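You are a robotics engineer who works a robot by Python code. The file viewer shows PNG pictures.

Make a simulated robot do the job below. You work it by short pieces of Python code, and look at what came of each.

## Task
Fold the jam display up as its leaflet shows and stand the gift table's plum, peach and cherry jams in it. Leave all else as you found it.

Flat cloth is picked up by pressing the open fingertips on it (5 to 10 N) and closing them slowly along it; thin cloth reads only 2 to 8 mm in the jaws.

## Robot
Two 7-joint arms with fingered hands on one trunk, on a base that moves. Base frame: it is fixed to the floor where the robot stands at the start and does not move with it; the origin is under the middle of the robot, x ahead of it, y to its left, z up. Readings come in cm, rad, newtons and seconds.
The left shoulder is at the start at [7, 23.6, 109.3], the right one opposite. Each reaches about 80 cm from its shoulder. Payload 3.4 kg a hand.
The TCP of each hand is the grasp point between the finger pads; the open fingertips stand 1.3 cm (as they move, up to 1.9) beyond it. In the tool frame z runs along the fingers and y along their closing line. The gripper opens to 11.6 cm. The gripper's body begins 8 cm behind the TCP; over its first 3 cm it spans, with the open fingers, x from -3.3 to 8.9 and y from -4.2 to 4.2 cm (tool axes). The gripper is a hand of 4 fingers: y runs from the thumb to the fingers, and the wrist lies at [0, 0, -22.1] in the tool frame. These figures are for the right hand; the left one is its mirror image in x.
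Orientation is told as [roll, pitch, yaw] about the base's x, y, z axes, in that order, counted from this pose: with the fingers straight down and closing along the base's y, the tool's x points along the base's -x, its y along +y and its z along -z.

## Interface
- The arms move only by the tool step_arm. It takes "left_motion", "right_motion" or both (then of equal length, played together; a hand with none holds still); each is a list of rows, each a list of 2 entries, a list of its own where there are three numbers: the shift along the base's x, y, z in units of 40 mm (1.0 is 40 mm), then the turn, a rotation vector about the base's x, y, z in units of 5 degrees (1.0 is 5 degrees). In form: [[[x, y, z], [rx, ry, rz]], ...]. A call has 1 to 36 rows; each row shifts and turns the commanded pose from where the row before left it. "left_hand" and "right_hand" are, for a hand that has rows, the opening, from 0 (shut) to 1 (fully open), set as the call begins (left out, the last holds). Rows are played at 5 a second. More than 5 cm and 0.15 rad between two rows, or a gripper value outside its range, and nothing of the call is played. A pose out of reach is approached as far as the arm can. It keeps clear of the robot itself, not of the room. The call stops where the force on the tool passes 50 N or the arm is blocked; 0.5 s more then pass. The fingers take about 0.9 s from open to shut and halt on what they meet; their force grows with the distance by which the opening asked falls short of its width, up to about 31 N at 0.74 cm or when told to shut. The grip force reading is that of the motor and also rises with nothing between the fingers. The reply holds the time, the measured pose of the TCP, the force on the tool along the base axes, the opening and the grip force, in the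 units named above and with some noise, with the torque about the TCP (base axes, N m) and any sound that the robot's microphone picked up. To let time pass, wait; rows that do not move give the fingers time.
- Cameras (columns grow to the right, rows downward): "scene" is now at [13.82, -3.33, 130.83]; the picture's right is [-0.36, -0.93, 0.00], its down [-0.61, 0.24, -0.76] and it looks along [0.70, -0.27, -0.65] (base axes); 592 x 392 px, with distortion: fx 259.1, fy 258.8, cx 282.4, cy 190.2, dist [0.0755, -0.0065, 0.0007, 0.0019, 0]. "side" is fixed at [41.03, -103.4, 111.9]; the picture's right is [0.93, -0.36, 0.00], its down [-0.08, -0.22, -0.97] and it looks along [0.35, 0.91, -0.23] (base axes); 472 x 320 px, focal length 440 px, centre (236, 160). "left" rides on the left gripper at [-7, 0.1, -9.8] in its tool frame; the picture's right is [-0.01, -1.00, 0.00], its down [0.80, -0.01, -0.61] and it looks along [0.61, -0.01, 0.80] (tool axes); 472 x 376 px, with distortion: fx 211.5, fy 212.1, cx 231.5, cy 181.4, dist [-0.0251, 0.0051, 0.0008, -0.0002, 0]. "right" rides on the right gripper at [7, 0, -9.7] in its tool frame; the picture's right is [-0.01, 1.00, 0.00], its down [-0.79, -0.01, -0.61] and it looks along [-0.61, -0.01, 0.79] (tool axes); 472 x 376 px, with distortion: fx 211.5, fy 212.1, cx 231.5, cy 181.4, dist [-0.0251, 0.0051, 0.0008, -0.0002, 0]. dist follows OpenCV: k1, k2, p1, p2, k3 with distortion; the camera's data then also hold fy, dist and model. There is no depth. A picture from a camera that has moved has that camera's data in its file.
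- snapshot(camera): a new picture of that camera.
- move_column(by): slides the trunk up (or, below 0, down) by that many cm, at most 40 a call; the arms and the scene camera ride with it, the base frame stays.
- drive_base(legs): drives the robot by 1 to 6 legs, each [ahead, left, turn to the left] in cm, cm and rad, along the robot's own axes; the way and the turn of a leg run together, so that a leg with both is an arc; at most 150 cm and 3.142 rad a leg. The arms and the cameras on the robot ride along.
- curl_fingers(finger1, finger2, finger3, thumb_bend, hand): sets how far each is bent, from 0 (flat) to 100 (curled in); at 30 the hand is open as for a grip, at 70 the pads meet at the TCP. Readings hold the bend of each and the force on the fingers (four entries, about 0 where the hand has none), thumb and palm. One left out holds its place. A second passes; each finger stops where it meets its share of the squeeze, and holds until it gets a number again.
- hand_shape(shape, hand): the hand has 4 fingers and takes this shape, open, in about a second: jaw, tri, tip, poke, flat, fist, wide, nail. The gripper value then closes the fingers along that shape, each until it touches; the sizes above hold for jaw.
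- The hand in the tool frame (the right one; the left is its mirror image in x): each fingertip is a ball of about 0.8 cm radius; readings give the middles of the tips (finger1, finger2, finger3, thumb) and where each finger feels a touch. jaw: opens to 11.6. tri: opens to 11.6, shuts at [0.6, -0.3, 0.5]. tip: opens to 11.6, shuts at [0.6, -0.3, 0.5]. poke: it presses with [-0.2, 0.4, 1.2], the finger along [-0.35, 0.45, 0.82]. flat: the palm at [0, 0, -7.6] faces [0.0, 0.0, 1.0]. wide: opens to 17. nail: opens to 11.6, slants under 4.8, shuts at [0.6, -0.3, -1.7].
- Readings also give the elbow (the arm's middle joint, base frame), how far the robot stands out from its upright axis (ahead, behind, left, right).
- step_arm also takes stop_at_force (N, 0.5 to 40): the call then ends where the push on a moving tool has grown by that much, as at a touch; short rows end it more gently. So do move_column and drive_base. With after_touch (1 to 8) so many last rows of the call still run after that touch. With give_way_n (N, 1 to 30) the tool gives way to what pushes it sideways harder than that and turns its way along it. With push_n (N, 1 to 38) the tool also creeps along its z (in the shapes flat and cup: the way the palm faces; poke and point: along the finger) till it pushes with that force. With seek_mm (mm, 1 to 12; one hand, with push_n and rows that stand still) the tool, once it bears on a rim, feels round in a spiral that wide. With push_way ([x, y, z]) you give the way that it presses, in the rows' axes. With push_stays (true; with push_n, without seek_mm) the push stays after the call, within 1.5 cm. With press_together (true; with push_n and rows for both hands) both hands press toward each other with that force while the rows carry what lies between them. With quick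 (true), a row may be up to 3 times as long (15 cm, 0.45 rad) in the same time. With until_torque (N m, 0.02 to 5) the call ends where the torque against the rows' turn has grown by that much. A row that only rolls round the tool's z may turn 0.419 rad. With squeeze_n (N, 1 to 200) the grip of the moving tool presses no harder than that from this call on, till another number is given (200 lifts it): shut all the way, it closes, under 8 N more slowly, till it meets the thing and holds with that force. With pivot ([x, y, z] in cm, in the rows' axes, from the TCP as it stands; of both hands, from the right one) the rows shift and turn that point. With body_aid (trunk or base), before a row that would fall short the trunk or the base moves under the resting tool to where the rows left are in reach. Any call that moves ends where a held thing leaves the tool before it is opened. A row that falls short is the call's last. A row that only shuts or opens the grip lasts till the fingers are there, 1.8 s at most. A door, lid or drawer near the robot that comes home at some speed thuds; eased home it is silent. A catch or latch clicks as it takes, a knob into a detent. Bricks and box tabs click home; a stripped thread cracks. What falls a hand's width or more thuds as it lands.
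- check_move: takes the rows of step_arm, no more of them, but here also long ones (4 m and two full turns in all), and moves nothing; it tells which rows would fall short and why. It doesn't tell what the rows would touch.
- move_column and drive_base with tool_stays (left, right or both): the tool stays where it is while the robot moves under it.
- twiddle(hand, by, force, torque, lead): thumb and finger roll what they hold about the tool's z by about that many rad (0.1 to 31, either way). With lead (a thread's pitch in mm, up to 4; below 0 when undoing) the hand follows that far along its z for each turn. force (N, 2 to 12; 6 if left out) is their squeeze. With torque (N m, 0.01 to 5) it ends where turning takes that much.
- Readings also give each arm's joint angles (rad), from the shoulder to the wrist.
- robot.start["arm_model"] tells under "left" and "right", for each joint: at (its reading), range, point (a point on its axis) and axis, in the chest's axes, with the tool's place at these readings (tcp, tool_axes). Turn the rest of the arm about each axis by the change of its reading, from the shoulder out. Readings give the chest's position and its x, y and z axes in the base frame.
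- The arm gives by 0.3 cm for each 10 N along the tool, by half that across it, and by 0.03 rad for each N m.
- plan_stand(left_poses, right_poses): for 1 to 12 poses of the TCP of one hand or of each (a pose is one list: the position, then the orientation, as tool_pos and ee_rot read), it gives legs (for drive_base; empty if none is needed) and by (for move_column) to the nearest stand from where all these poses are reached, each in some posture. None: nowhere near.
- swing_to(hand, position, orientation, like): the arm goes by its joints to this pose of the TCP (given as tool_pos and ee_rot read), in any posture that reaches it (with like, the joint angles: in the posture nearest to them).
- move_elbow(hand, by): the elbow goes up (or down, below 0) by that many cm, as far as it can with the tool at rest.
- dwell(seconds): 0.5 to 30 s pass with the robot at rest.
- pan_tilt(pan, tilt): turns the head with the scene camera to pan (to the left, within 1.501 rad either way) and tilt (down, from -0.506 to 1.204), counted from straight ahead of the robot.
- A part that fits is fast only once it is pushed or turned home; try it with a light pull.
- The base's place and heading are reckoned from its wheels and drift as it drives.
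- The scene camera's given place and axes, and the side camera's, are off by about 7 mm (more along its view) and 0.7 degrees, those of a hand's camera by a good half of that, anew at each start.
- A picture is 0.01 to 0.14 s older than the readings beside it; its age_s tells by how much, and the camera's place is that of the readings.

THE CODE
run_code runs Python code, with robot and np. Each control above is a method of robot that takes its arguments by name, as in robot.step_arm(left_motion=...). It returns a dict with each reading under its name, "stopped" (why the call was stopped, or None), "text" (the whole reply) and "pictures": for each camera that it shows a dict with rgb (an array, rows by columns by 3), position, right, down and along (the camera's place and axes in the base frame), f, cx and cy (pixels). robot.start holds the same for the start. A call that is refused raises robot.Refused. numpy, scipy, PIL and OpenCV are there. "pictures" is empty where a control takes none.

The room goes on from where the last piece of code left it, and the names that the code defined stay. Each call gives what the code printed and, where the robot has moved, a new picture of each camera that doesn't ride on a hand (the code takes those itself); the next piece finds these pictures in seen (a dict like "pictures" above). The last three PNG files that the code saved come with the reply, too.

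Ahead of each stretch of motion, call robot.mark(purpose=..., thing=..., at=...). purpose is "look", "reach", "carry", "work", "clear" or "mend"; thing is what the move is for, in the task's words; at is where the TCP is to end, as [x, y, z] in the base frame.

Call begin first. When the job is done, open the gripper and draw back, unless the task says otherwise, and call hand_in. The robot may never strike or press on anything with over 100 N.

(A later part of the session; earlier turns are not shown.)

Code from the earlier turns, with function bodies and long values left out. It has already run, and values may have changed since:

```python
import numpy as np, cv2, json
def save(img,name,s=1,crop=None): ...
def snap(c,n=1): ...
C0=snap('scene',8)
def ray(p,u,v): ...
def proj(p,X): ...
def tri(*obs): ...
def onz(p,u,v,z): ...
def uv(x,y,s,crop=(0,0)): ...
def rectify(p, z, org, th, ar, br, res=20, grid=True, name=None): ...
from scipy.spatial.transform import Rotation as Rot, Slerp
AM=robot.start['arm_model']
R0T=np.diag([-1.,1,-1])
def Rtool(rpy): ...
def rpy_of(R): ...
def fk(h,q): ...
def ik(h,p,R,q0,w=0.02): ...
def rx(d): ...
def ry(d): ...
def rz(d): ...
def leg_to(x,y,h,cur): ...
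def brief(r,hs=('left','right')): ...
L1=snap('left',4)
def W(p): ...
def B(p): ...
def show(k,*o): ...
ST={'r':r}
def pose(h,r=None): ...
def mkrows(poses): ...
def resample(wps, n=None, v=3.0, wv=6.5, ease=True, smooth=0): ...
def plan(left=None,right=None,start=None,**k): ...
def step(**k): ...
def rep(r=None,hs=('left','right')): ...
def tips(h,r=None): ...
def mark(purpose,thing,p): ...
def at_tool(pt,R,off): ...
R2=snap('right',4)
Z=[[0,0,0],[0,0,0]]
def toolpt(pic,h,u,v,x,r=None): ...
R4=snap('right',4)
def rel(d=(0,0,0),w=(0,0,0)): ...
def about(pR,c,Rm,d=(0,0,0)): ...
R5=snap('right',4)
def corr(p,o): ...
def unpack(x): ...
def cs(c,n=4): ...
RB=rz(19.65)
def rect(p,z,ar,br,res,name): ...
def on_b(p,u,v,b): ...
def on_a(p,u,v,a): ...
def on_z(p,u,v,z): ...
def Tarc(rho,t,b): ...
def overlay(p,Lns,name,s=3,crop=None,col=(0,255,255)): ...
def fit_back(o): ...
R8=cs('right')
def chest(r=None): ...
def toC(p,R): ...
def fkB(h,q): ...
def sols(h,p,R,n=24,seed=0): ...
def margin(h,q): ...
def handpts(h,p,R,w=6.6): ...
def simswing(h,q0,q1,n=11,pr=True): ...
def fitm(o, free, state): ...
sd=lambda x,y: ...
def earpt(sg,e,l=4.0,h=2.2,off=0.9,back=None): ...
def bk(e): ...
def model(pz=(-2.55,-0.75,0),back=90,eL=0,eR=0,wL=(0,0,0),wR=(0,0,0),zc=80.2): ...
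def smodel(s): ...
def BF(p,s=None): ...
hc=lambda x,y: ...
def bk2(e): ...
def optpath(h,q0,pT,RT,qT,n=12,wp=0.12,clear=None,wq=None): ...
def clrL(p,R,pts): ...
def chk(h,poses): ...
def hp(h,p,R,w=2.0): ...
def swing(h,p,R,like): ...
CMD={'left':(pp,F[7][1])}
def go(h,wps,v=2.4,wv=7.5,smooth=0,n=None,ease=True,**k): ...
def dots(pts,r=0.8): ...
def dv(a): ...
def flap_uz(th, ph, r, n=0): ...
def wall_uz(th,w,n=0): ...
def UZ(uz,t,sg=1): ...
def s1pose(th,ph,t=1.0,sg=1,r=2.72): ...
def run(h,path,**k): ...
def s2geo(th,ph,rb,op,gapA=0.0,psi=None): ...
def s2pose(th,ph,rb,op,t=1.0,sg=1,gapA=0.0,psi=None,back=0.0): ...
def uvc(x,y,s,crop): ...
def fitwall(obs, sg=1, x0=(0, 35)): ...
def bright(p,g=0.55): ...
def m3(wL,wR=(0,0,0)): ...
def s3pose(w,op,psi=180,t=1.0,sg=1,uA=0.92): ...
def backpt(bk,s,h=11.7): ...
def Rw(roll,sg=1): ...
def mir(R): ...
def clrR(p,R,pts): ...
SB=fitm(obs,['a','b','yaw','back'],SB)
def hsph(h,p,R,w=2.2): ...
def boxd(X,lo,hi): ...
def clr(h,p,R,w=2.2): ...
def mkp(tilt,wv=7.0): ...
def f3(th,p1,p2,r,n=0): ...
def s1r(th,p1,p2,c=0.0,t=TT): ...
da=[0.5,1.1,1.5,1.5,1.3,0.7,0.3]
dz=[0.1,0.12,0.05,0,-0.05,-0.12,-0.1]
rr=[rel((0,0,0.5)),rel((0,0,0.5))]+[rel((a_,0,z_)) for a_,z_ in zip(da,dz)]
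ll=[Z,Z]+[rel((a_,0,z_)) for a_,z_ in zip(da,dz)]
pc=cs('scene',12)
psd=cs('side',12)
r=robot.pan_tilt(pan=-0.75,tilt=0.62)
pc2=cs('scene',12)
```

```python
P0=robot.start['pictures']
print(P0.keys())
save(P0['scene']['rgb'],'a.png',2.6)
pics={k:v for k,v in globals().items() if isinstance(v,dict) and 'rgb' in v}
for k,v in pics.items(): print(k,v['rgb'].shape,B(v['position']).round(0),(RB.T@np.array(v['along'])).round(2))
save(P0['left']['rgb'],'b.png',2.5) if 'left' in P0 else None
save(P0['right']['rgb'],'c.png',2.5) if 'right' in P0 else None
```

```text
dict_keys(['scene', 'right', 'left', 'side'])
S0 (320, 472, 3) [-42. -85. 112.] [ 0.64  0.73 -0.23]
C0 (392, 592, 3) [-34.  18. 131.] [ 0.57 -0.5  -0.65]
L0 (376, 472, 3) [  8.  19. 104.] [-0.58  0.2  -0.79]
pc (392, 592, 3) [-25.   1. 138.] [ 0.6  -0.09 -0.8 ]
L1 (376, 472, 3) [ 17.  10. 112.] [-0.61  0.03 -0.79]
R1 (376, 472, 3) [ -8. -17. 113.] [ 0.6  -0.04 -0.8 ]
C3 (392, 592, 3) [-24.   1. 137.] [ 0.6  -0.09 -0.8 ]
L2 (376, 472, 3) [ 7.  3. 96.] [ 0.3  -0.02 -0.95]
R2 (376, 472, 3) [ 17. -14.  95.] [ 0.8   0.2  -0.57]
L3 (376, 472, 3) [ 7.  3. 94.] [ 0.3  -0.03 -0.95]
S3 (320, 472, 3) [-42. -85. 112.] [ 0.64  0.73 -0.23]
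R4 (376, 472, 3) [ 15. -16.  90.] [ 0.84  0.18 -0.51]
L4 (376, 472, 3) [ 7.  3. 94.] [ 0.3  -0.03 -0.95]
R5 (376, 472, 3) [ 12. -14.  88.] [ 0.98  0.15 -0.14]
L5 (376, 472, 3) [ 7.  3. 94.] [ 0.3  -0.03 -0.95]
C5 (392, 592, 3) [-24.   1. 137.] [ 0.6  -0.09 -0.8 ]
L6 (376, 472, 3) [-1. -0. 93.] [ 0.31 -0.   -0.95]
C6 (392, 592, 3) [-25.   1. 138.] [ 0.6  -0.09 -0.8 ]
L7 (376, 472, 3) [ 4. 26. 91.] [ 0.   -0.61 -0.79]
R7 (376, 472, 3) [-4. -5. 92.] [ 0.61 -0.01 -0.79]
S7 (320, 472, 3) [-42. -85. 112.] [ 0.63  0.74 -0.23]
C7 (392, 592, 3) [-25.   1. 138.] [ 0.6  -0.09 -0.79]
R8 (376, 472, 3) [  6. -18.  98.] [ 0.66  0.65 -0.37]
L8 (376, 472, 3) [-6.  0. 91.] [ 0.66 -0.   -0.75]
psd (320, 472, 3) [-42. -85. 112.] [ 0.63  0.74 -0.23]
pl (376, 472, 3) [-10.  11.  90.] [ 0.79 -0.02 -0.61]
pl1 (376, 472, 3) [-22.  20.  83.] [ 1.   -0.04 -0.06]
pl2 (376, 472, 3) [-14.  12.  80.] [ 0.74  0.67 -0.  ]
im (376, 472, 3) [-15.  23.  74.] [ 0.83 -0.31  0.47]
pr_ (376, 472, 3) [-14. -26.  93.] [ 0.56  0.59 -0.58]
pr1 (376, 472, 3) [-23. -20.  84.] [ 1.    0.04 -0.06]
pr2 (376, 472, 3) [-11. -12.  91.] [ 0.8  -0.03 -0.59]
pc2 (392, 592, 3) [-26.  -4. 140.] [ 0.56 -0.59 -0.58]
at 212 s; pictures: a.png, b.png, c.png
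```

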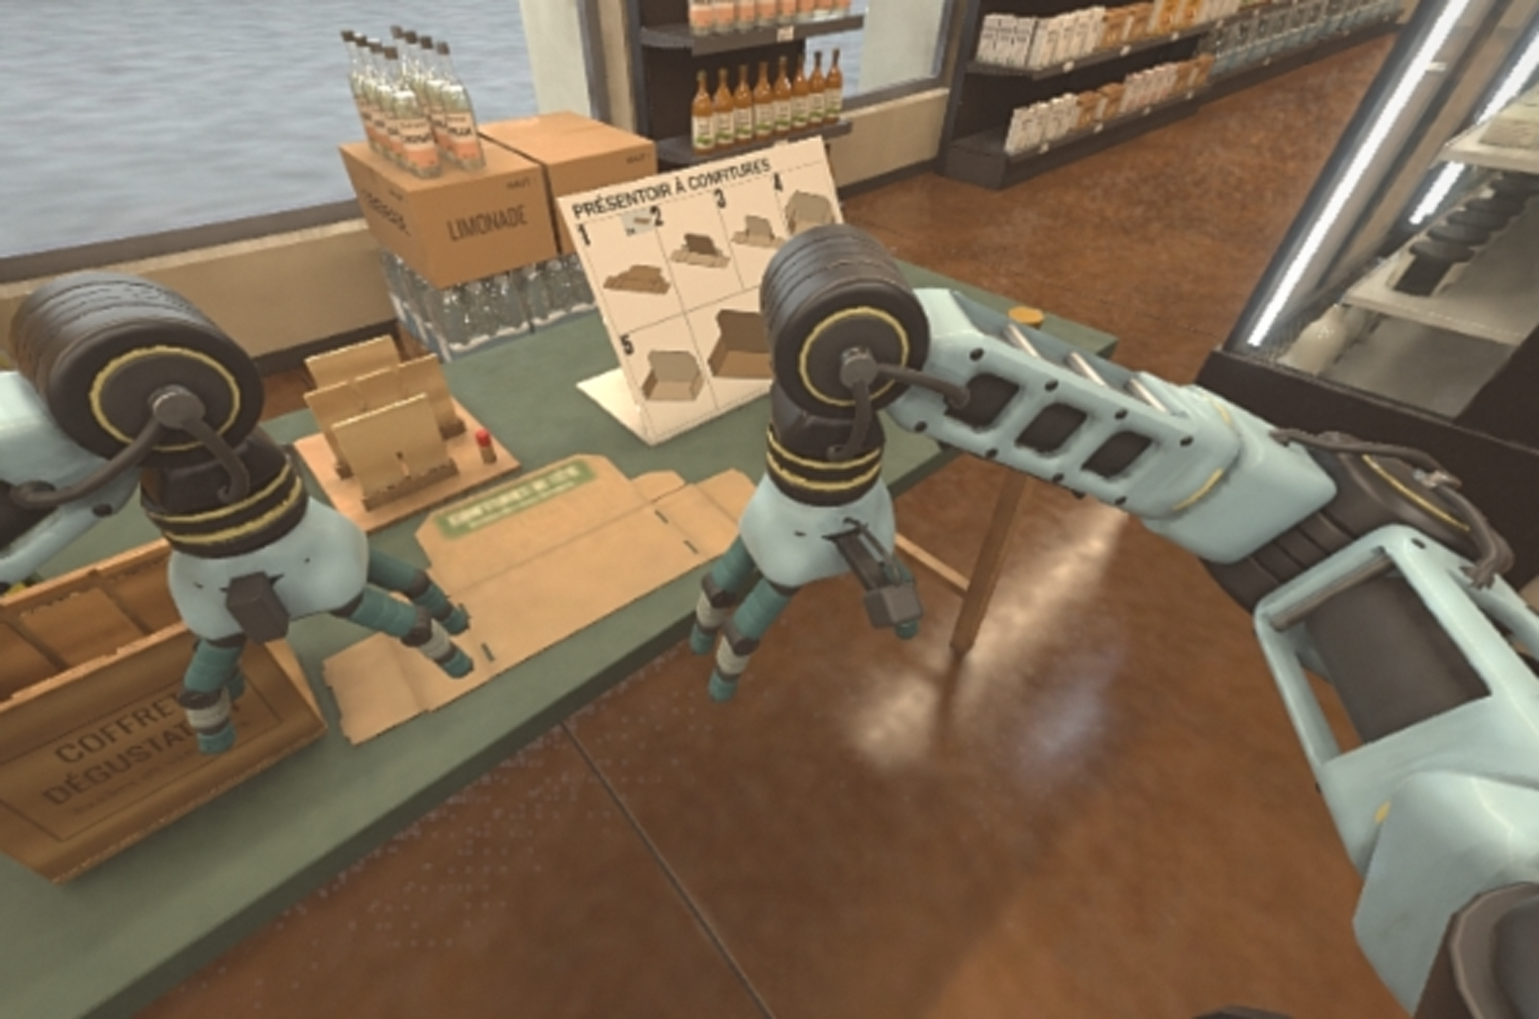

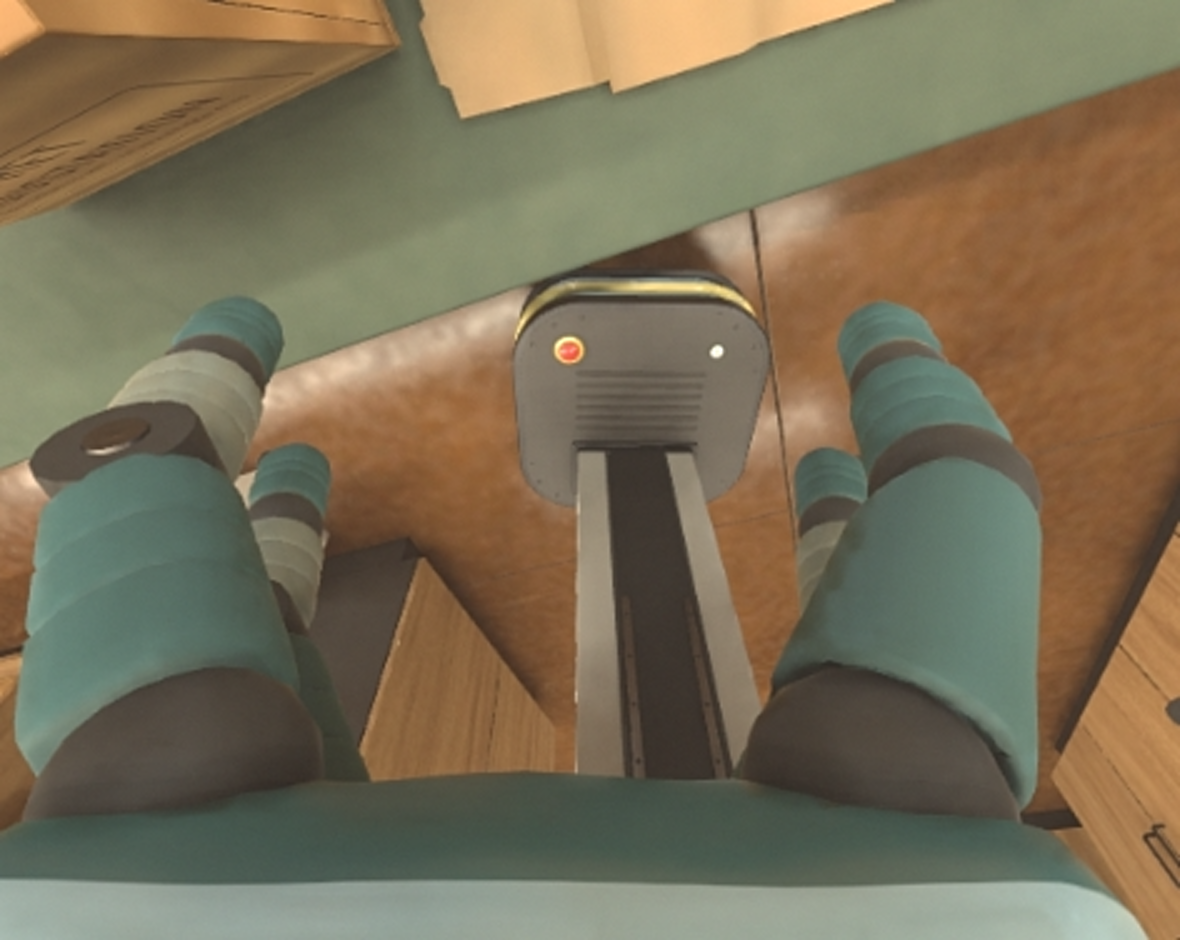

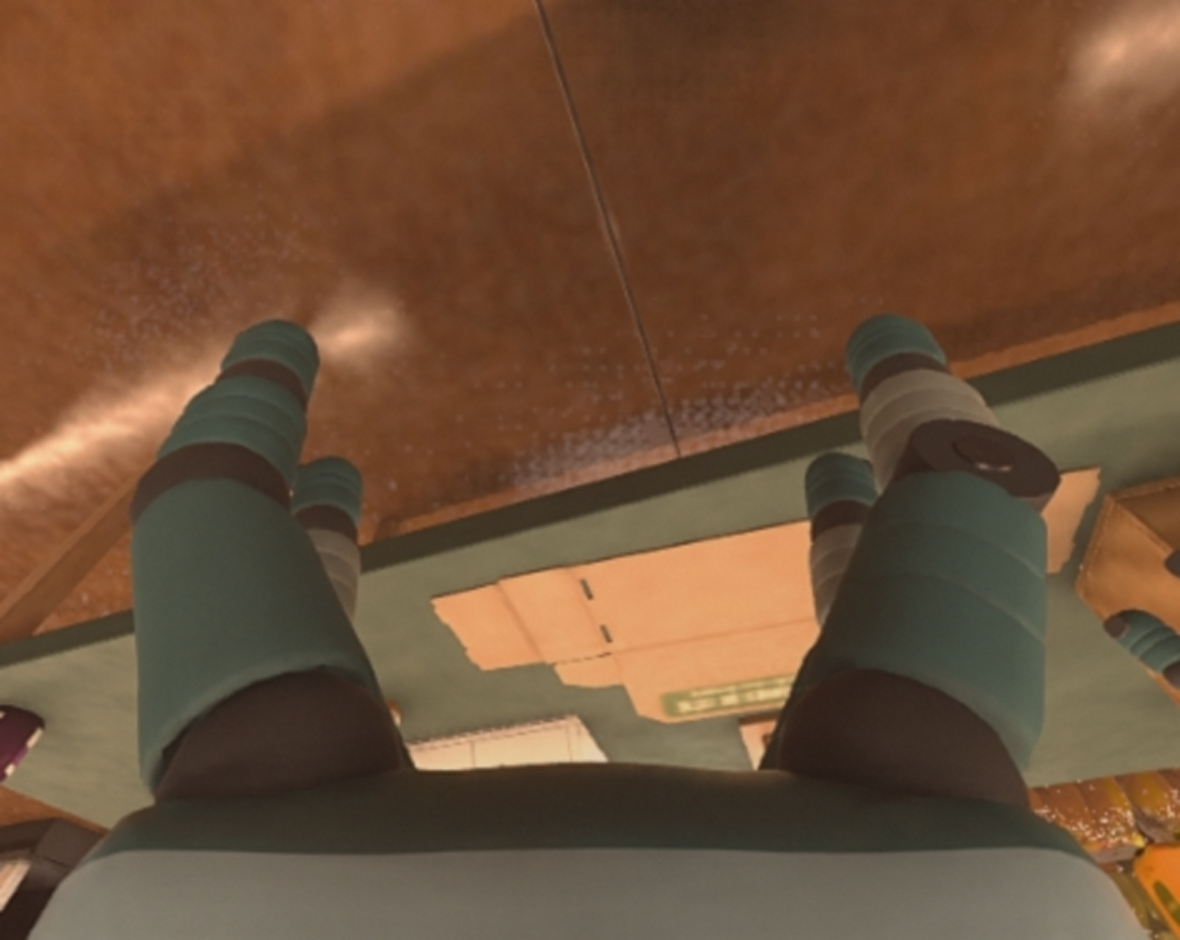

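```python
im=np.vstack([np.hstack([R2['rgb'],R4['rgb']]),np.hstack([R5['rgb'],R8['rgb']])])
save(im,'a.png',1.7)
r=robot.pan_tilt(pan=0.8,tilt=0.6);ST['r']=r
pc3=cs('scene',12)
save(pc3['rgb'],'b.png',2.6)
```

```text
at 214 s; pictures: scene, side, a.png, b.png
```

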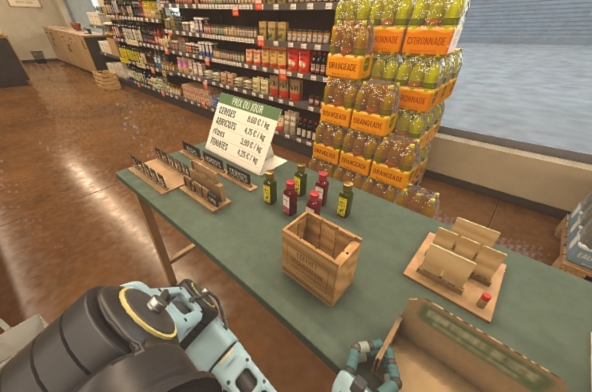

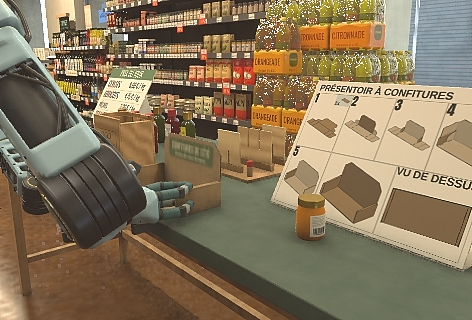

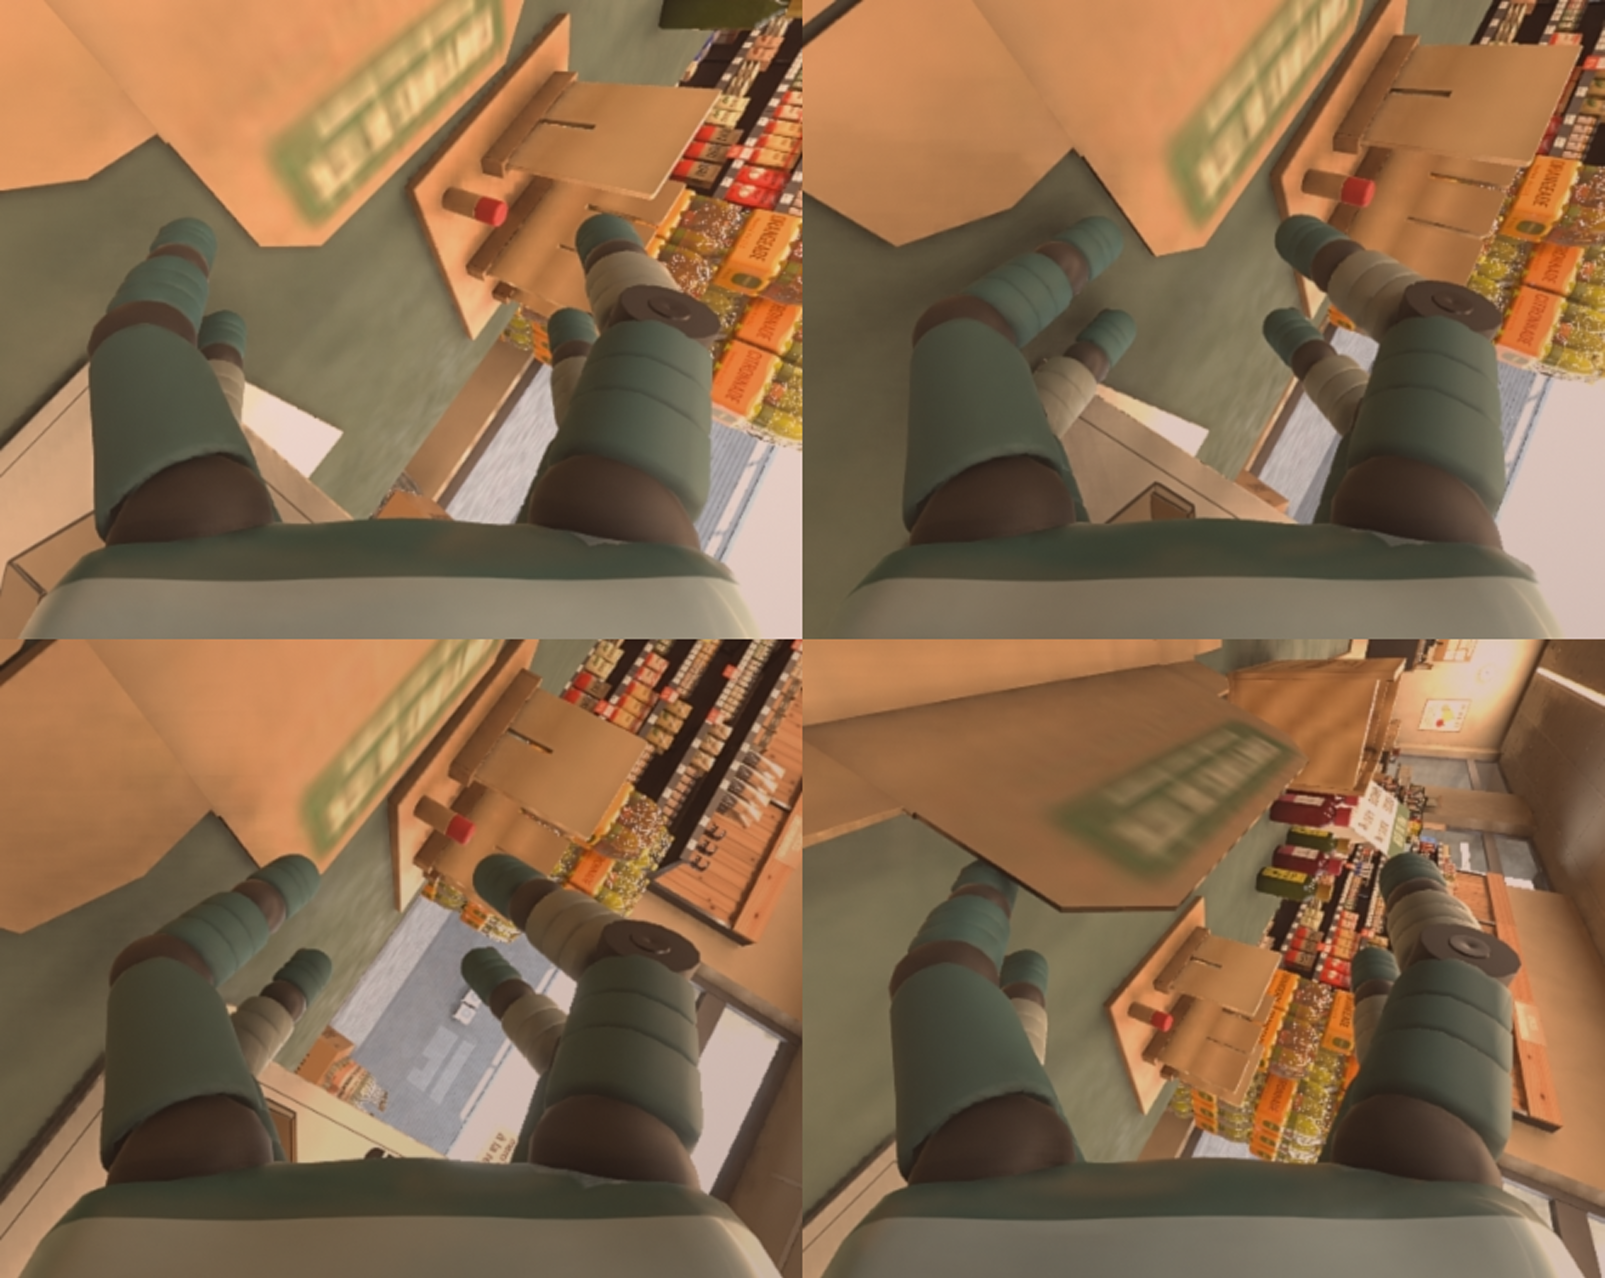

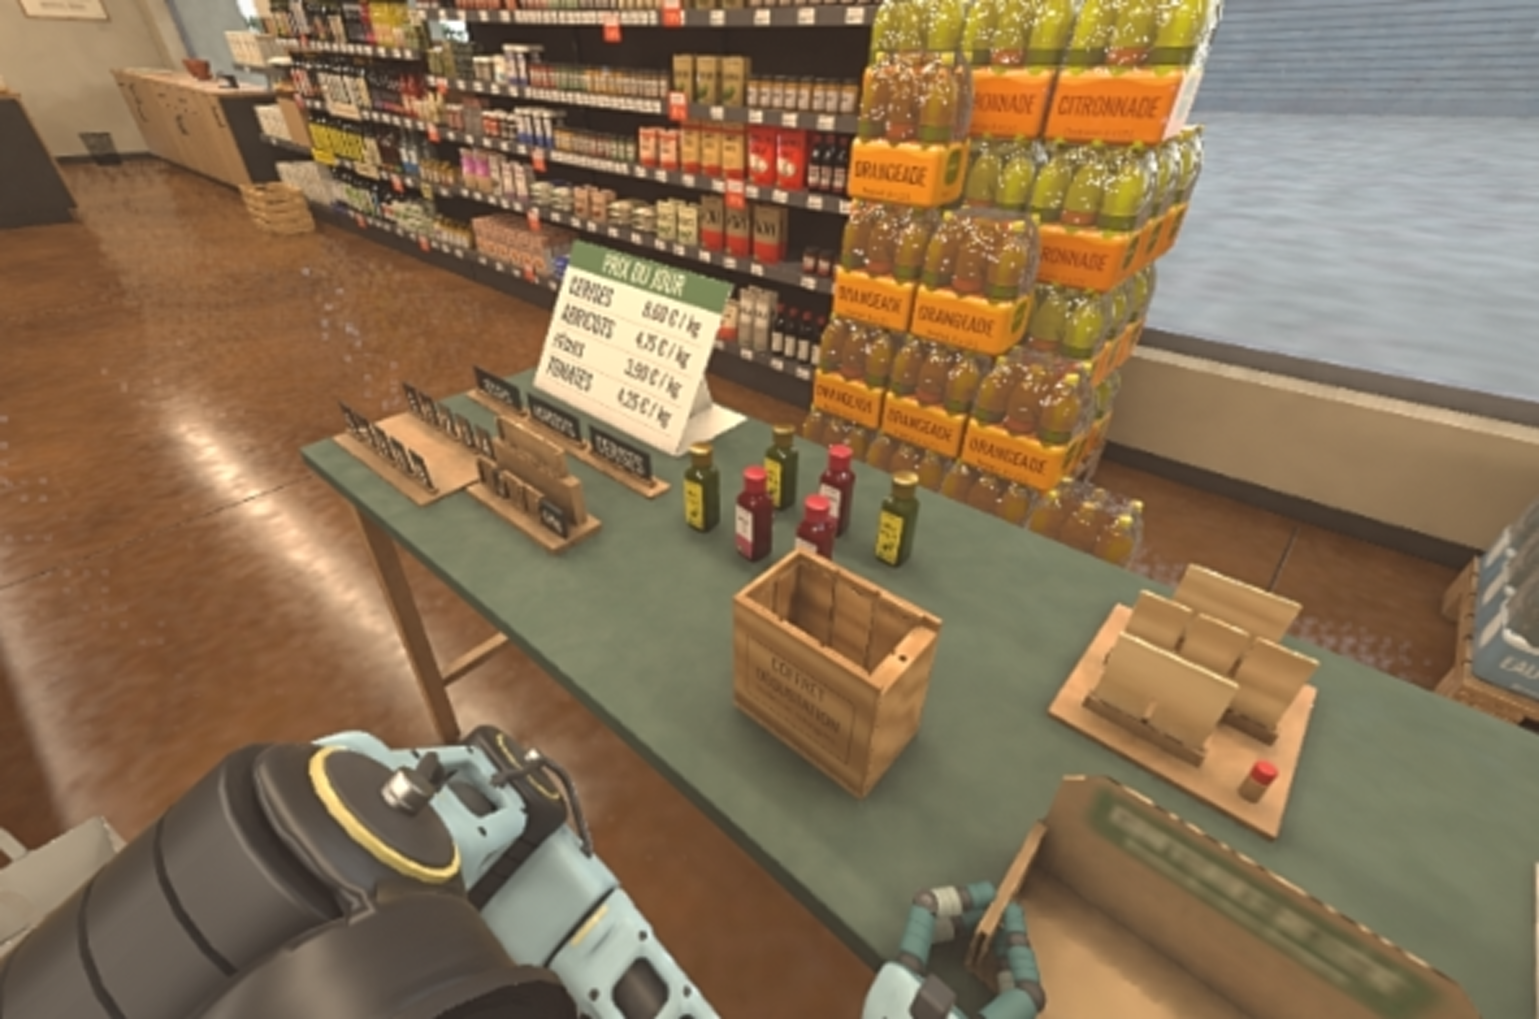

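```python
print({k:ST['r'][k] for k in ('trunk travel left (down, up)','robot x, y, heading','stands out','chest position','head pan, tilt')})
print(B([*ST['r']['robot x, y, heading'][:2],0]))
```

```text
{'trunk travel left (down, up)': [-67.8, 26.2], 'robot x, y, heading': [16.65, -18.91, 0.278], 'stands out': [45.6, 26.3, 43.8, 46.1], 'chest position': [16.57, -19.03, 117.21], 'head pan, tilt': [0.798, 0.6]}
[-36.79791668   2.55967453   0.        ]
at 214 s; pictures: none, as the robot has not moved
```

```python
U=lambda x,y,s,cr=(0,0): tuple(uvc(x,y,s,cr))
A_=(300,20);S_=(240,60)
BL=on_z(pc,*U(122,745,5,A_),80.1);BR=on_z(pc,*U(826,675,5,A_),80.1);print('BL',BL,'BR',BR,on_z(pc2,*U(481,712,2.6),80.1),on_z(pc2,*U(756,531,2.6),80.1),on_z(psd,*U(1113,1055,5,S_),80.1))
X,e=tri((pc,*U(127,166,5,A_)),(psd,*U(398,100,5,S_)));TL=B(X);print('TL',TL.round(1),e)
print('foot rear-left',on_z(pc,*U(58,538,5,A_),80.1))
print('table FR',on_z(pc2,*U(1006,515,2.6),80.1),'far R',on_z(pc2,*U(715,388,2.6),80.1),'far edge',on_z(pc,*U(60,388,5,A_),80.1),on_z(pc2,*U(250,595,2.6),80.1))
print('leg floor',on_z(pc2,*U(893,822,2.6),0),'fridge corner',on_z(pc2,*U(1063,592,2.6),0),on_z(pc2,*U(1385,748,2.6),0))
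X,e=tri((pc,*U(511,722,5,A_)),(psd,*U(358,687,5,S_)));print('orange lid',B(X).round(2),e)
X,e=tri((pc2,*U(653,609,2.6)),(psd,*U(358,687,5,S_)));print('orange lid',B(X).round(2),e)
zl=B(X)[2]
print('purple lid',on_z(pc,*U(1350,795,5,A_),zl),on_z(pc2,*U(906,508,2.6),zl),on_z(C0,*U(1025,316,2.6),zl))
print('shelf base',on_z(pc2,*U(745,350,2.6),0),on_z(pc2,*U(905,287,2.6),0),on_z(pc2,*U(845,275,2.6),0),'pallet',on_z(pc2,*U(340,550,2.6),0))
```

```text
BL [ 24.89 -18.51  80.1 ] BR [ 24.11 -61.09  80.1 ] [ 24.48 -18.49  80.1 ] [ 23.87 -60.91  80.1 ] [ 24.26 -60.49  80.1 ]
TL [ 39.6 -18.8 106.6] [0.19, 0.19]
foot rear-left [ 44.01 -18.68  80.1 ]
table FR [  0.04 -88.86  80.1 ] far R [ 60.24 -89.13  80.1 ] far edge [ 61.03 -22.41  80.1 ] [61.13 -8.39 80.1 ]
leg floor [  3.75 -83.58   0.  ] fridge corner [   6.06 -177.62    0.  ] [ -63.73 -176.27    0.  ]
orange lid [ 17.25 -36.25  87.37] [0.03, 0.03]
orange lid [ 17.06 -36.3   87.33] [0.15, 0.15]
purple lid [  6.97 -71.38  87.33] [  6.89 -71.23  87.33] [  6.15 -70.03  87.33]
shelf base [ 194.53 -243.81    0.  ] [ 187.09 -382.05    0.  ] [ 228.64 -376.54    0.  ] pallet [179.75 -39.35   0.  ]
at 214 s; pictures: none, as the robot has not moved
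```

```python
pr2=cs('right',16)
save(pr2['rgb'],'a.png',2.5)
u=proj(pr2,W([17.2,-36.3,84]))[0];print(u)
x0=int(min(max(u[0]-50,0),372));y0=int(max(u[1]-50,0))
save(pr2['rgb'],'b.png',10,(x0,y0,x0+100,y0+100))
```

```text
[459.84546536 120.50314437]
at 214 s; pictures: a.png, b.png
```

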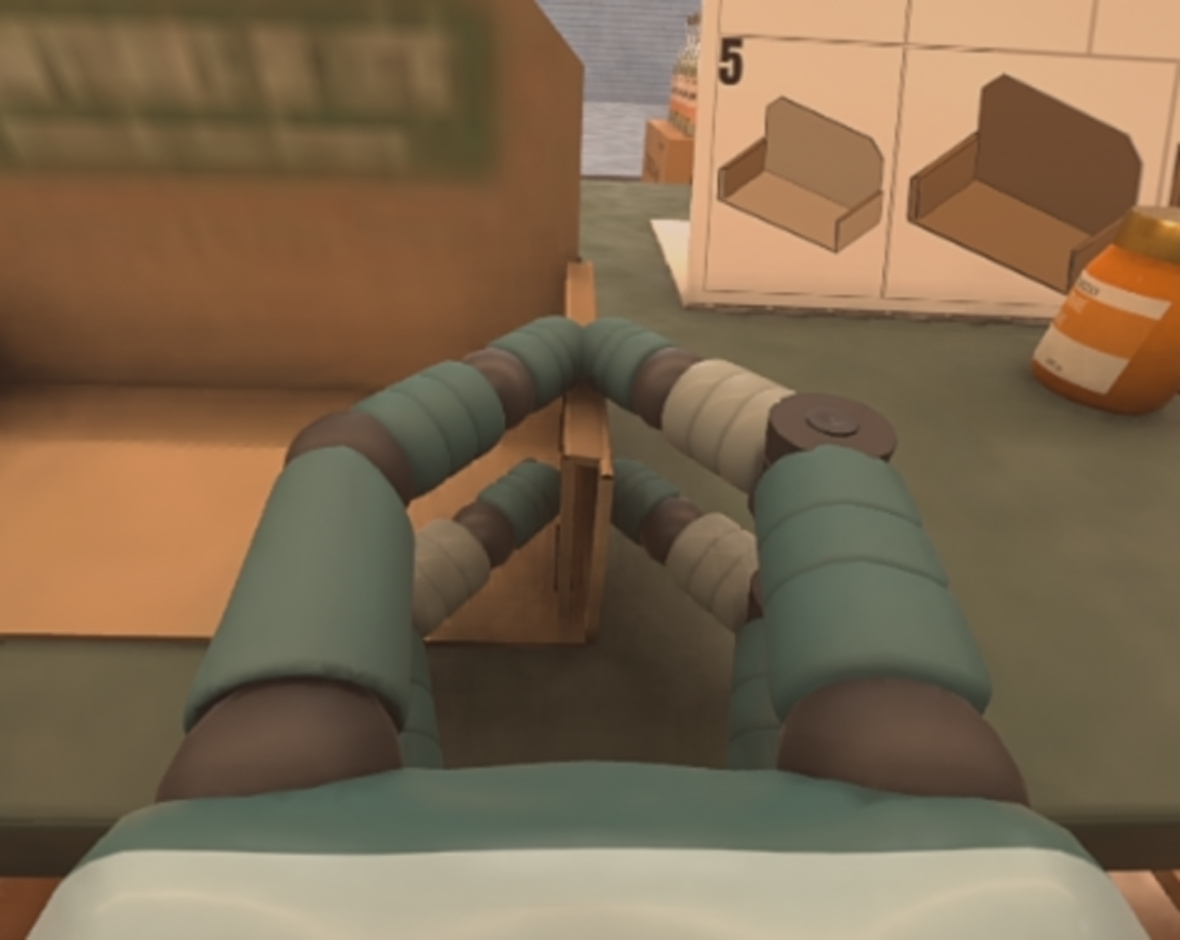

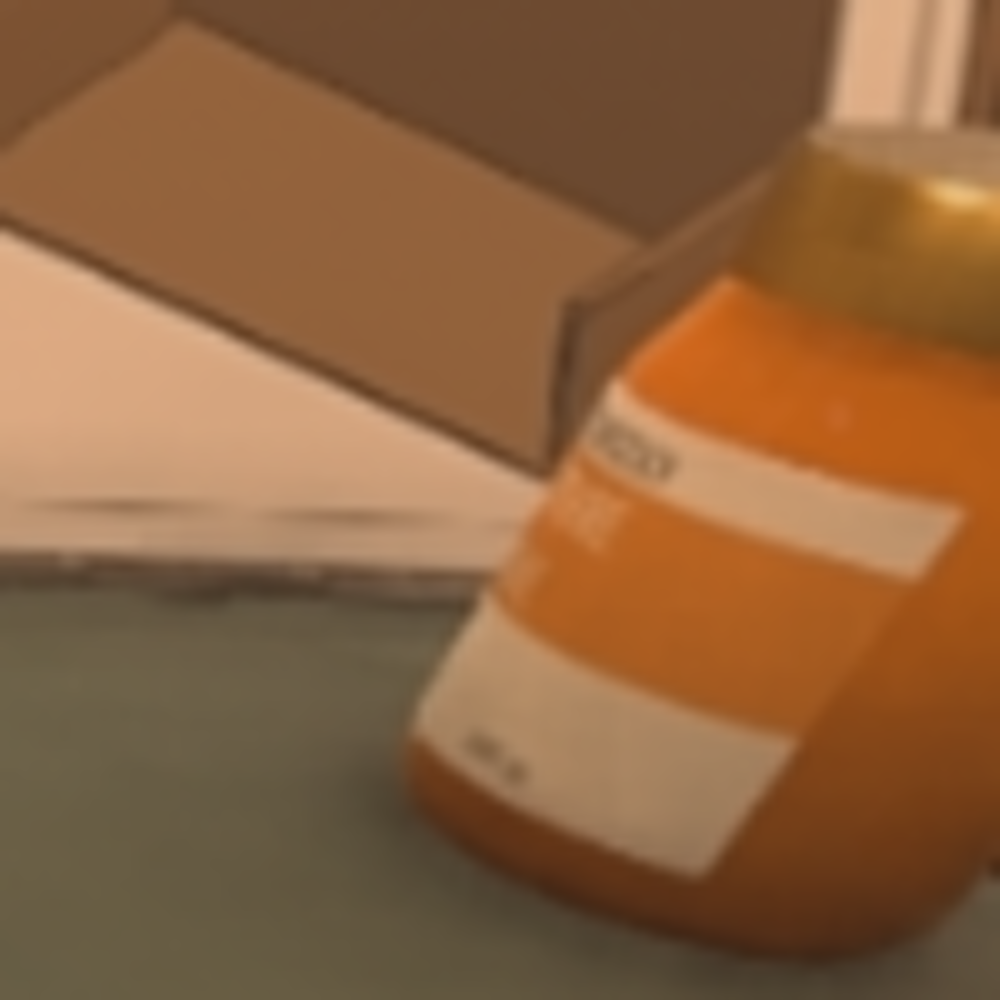

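```python
Ls=P0['left']
for nm,(x,y) in dict(plinthR1=(1058,745),plinthR2=(1178,505),plinthR3=(1020,822),cabL1=(410,540),cabL2=(555,720),cabL3=(325,555),baseFL=(520,330),baseFR=(765,330),baseF=(640,272)).items():
    print(nm,on_z(Ls,*U(x,y,2.5),0), on_z(Ls,*U(x,y,2.5),25) if 'base' in nm else '')
for nm,(x,y) in dict(cab1=(1385,800),cab2=(1480,880),fr1=(1063,592),fr2=(1385,748)).items(): print(nm,on_z(pc2,*U(x,y,2.6),0))
for nm,(x,y) in dict(fr1=(1160,440),fr2=(1539,580)).items(): print('C0',nm,on_z(C0,*U(x,y,2.6),0))
save(bright(L1,0.8)['rgb'],'a.png',2.5)
save(bright(pc2,0.7)['rgb'],'b.png',5,(340,140,592,392))
```

```text
plinthR1 [-290.61 -102.8     0.  ] 
plinthR2 [-137.92 -104.8     0.  ] 
plinthR3 [-390.55 -102.25    0.  ] 
cabL1 [-80.57 100.28   0.  ] 
cabL2 [-192.35   98.77    0.  ] 
cabL3 [-77.98 127.14   0.  ] 
baseFL [-32.35  45.84   0.  ] [-22.68  39.3   25.  ]
baseFR [-49.23  -2.95   0.  ] [-35.49   2.25  25.  ]
baseF [-28.85  18.78   0.  ] [-20.02  18.75  25.  ]
cab1 [ -65.36 -160.65    0.  ]
cab2 [ -79.15 -152.68    0.  ]
fr1 [   6.06 -177.62    0.  ]
fr2 [ -63.73 -176.27    0.  ]
C0 fr1 [  11.97 -200.36    0.  ]
C0 fr2 [ -70.3  -206.84    0.  ]
at 214 s; pictures: a.png, b.png
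```

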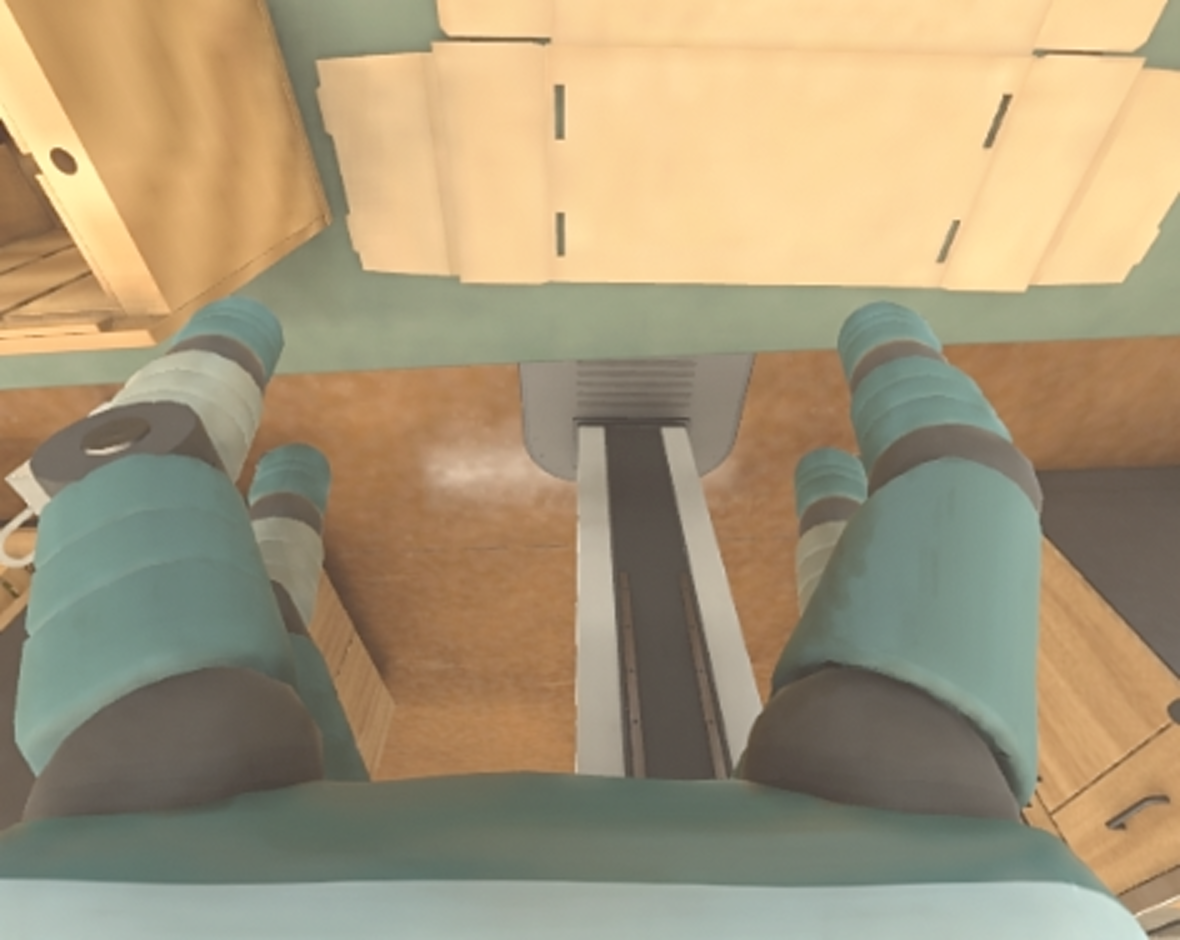

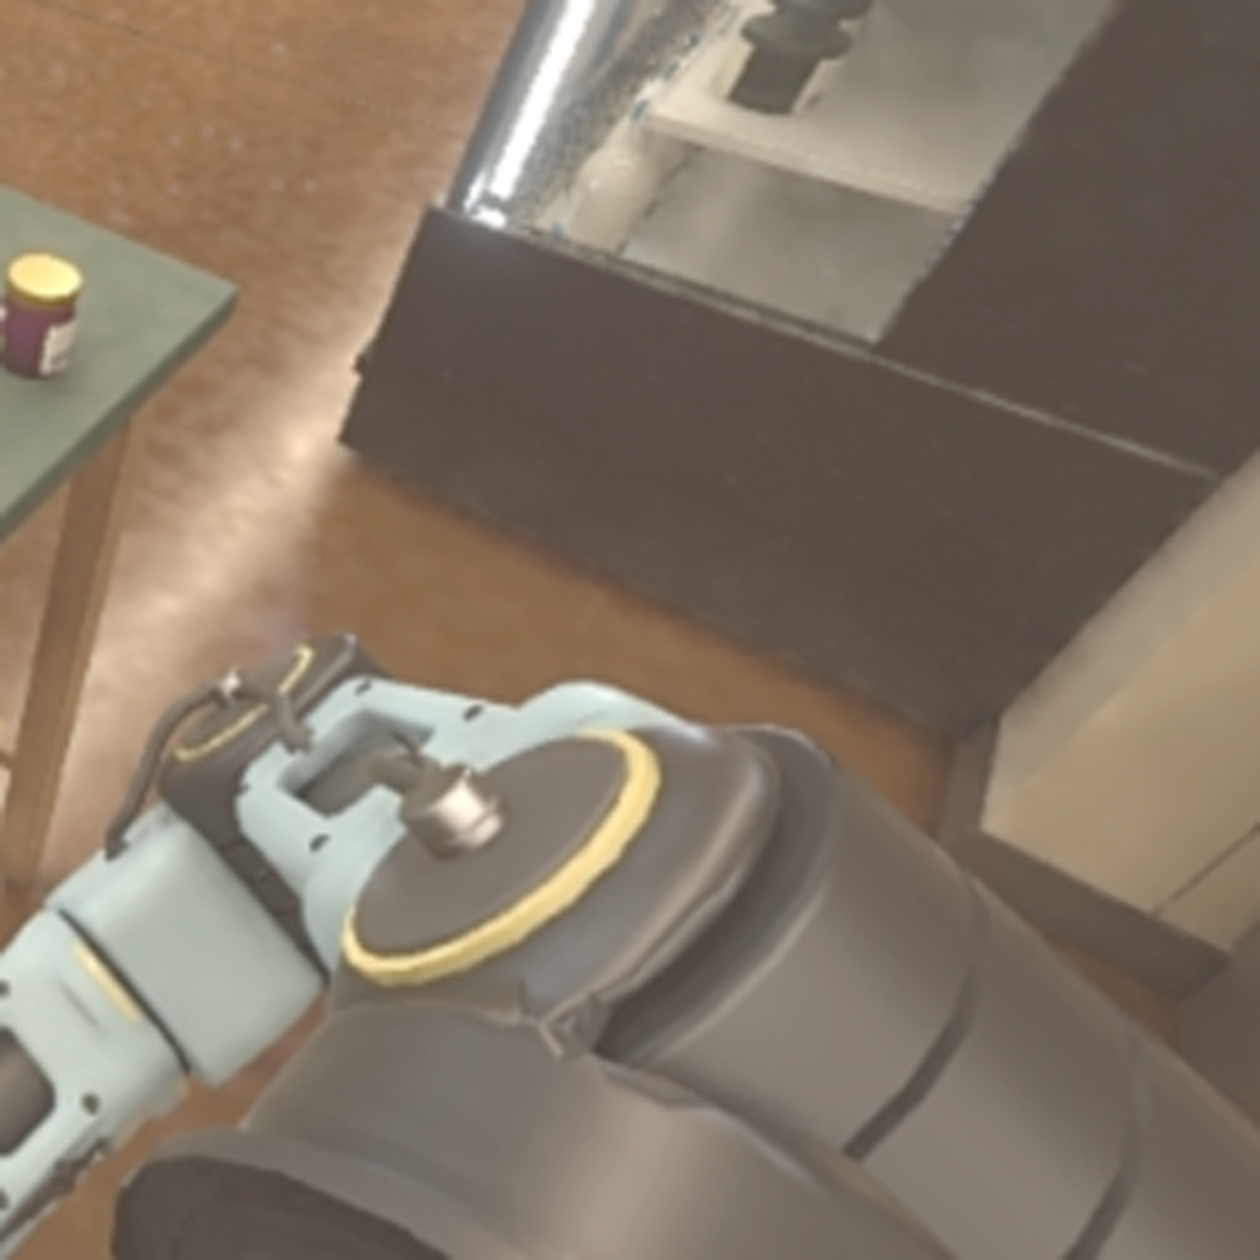

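```python
CMD['left']=pose('left');CMD['right']=pose('right')
RRB=rz(90)@R0T
pl0,Rl0=CMD['left'];pr0,Rr0=CMD['right']
sl=Slerp([0,1],Rot.from_matrix([Rr0,RRB]))
wr=[(pr0+[-2.5,0,0.4],Rr0),(pr0+[-5.5,0,1.2],Rr0),(np.array([-1.5,-14,88.5]),sl(0.15).as_matrix()),(np.array([-1.5,-19,93.5]),sl(0.55).as_matrix()),(np.array([0,-25,96.]),RRB)]
wl=[(pl0+[-2.5,0,0.4],Rl0),(pl0+[-5.5,0,1.2],Rl0),(np.array([-5,15,89.]),Rl0)]
psr=resample([CMD['right']]+wr,v=2.4,wv=7.5,smooth=1)
print(len(psr),chk('right',psr))
q=np.array(ST['r']['right_joint angles'])
for p,R in psr[::2]+[psr[-1]]:
    q,e=ik('right',*toC(p,R),q,w=0.2);X,r_=hsph('right',p,R)
    print(p.round(1),q.round(2),round(e,2),'tray clr %.1f table %.1f'%((boxd(X,(3.5,-12.7,80),(15.5,11.5,85.9))-r_).min(),(boxd(X,(0,-90,76),(61,90,80.1))-r_).min()))
```

```text
22 ['right hand would fall short: row 10, 11, 12, 13, 14, 15, 16, 18, 19, 20 (row 10: joint 4 at its end (1 is at the shoulder); short by 1.2 cm and 0.122 rad; another posture of the arm reaches the last pose; with body_aid the robot looks for a place from which the rows are in reach)']
[  6.2 -12.2  84.3] [ 0.42  0.75 -1.55  1.93 -1.19 -1.35 -2.83] 0.0 tray clr -1.1 table 0.9
[  3.4 -12.2  84.9] [ 0.38  0.78 -1.58  2.   -1.24 -1.41 -2.85] 0.0 tray clr -0.9 table 1.6
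[  0.2 -12.8  86.4] [ 0.32  0.82 -1.59  2.14 -1.22 -1.5  -2.89] 0.0 tray clr 1.9 table 3.5
[ -1.3 -14.2  88.6] [ 0.27  0.82 -1.51  2.33 -1.04 -1.63 -2.94] 0.0 tray clr 3.4 table 5.5
[ -1.5 -15.6  90.1] [ 0.25  0.79 -1.37  2.46 -0.81 -1.76 -2.96] 0.0 tray clr 4.2 table 7.1
[ -1.5 -17.1  91.6] [ 0.28  0.67 -1.21  2.48 -0.58 -1.94 -2.97] 1.42 tray clr 5.5 table 8.6
[ -1.5 -18.6  93. ] [ 0.21  0.6  -0.94  2.48 -0.37 -1.98 -2.97] 2.93 tray clr 7.1 table 10.3
[ -1.2 -20.1  94. ] [ 0.18  0.58 -0.62  2.48 -0.   -1.98 -2.97] 4.07 tray clr 8.5 table 11.4
[ -0.8 -21.7  94.6] [ 0.86  0.97 -0.98  2.48  0.89 -1.98 -2.31] 0.01 tray clr 9.9 table 12.4
[ -0.4 -23.3  95.3] [ 0.85  1.02 -0.83  2.35  1.15 -1.93 -2.28] 0.0 tray clr 11.5 table 13.4
[ -0.1 -24.6  95.8] [ 0.83  1.06 -0.73  2.21  1.35 -1.91 -2.27] 0.0 tray clr 12.9 table 14.3
[  0. -25.  96.] [ 0.82  1.07 -0.71  2.18  1.39 -1.9  -2.27] 0.0 tray clr 13.3 table 14.5
at 214 s; pictures: scene, side
```

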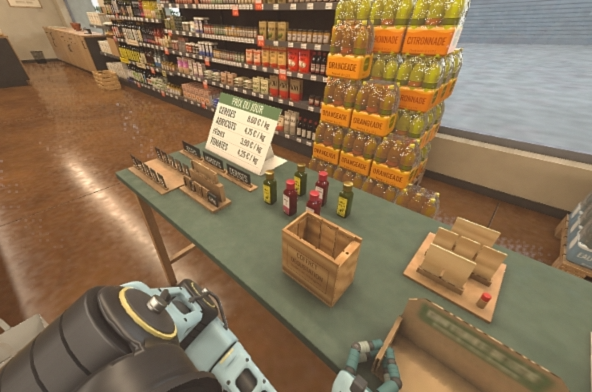

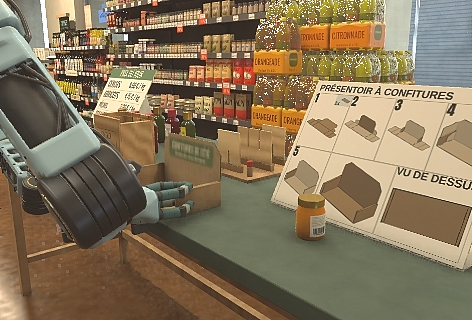

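```python
import inspect
rep()
S=cs('scene');SD=cs('side');L=cs('left');Rr=cs('right')
save(S['rgb'],'a.png',2);save(SD['rgb'],'b.png',2.5);save(np.hstack([L['rgb'],Rr['rgb']]),'c.png',1.5)
for h in ('left','right'): print(h,np.round(AM[h]['range'],2).tolist())
print(ST['r']['text'])
```

```text
t 214.2 stopped None chest z 117.21
left [ 6.22 10.89 83.32] z [ 1.   -0.01 -0.01] y [ 0.01  1.   -0.01] F [0.6 2.5 0.9] w 0.83 ff [18.5, 23.4, 20.4, 0.0, 19.6, 0.0] q [ 0.42  0.65 -1.62  1.88 -1.16 -1.52 -2.81] elb [-18.  39.  96.]
right [  6.24 -12.24  84.34] z [ 1.   -0.01 -0.  ] y [-0.01 -1.    0.04] F [-1.  -1.8  3.3] w 0.53 ff [0.0, 6.4, 4.1, 0.0, 0.0, 0.0] q [ 0.41  0.75 -1.56  1.94 -1.2  -1.36 -2.83] elb [-24. -38.  97.]
   left_touch : [[-1.87, 0.43, 0.51], [1.98, 0.37, 0.41], [1.89, -0.48, 0.37], [-1.86, -0.57, 0.39]]
   right_touch : [None, [-1.75, 0.42, 0.23], [-1.87, -0.54, 0.16], None]
left [[-1.15, 2.97], [-0.4, 2.57], [-2.57, 2.57], [0.03, 2.51], [-2.86, 2.86], [-2.01, 2.01], [-3.0, 3.0]]
right [[-1.15, 2.97], [-0.4, 2.57], [-2.57, 2.57], [0.03, 2.51], [-2.86, 2.86], [-2.01, 2.01], [-3.0, 3.0]]
t: 214.2
left_tool_pos: [54.36, 3.4, 83.32]
left_ee_rot: [-0.811, -1.56, 1.139]
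left_ft_force: [-0.3, 2.5, 0.9]
left_torque: [0.08, 0.11, 0.02]
left_width: 0.83
left_finger_force: 21.9
left_shape: jaw
left_bend: [70.0, 70.0, 69.0, 67.0]
left_finger forces: [18.5, 23.4, 20.4, 0.0, 19.6, 0.0]
left_fingertips: [[-1.87, 0.88, 0.28], [1.89, 0.93, 0.4], [1.9, -1.06, 0.43], [-1.83, -1.13, 0.45]]
left_touch: [[-1.87, 0.43, 0.51], [1.98, 0.37, 0.41], [1.89, -0.48, 0.37], [-1.86, -0.57, 0.39]]
left_joint angles: [0.422, 0.646, -1.616, 1.881, -1.162, -1.52, -2.81]
left_elbow: [21.85, 21.77, 95.89]
right_tool_pos: [62.16, -18.37, 84.34]
right_ee_rot: [1.541, 1.529, -1.271]
right_ft_force: [-0.3, -2.0, 3.3]
right_torque: [-0.05, 0.0, 0.0]
right_width: 0.53
right_finger_force: 10.0
right_shape: jaw
right_bend: [71.0, 70.0, 68.0, 72.0]
right_finger forces: [0.0, 6.4, 4.1, 0.0, 0.0, 0.0]
right_fingertips: [[1.91, 0.61, 0.42], [-1.91, 0.91, 0.23], [-1.97, -1.15, 0.11], [1.83, -0.59, 0.47]]
right_touch: [-, [-1.75, 0.42, 0.23], [-1.87, -0.54, 0.16], -]
right_joint angles: [0.414, 0.747, -1.557, 1.936, -1.196, -1.361, -2.834]
right_elbow: [42.78, -52.9, 97.03]
trunk travel left (down, up): [-67.8, 26.2]
robot x, y, heading: [16.65, -18.91, 0.278]
stands out: [45.6, 26.3, 43.8, 46.1]
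chest position: [16.57, -19.03, 117.21]
chest axes: [[0.9611, 0.2761, -0.001], [-0.2761, 0.9611, 0.0], [0.001, 0.0003, 1.0]]
head pan, tilt: [0.798, 0.6]
at 214 s; pictures: a.png, b.png, c.png
```

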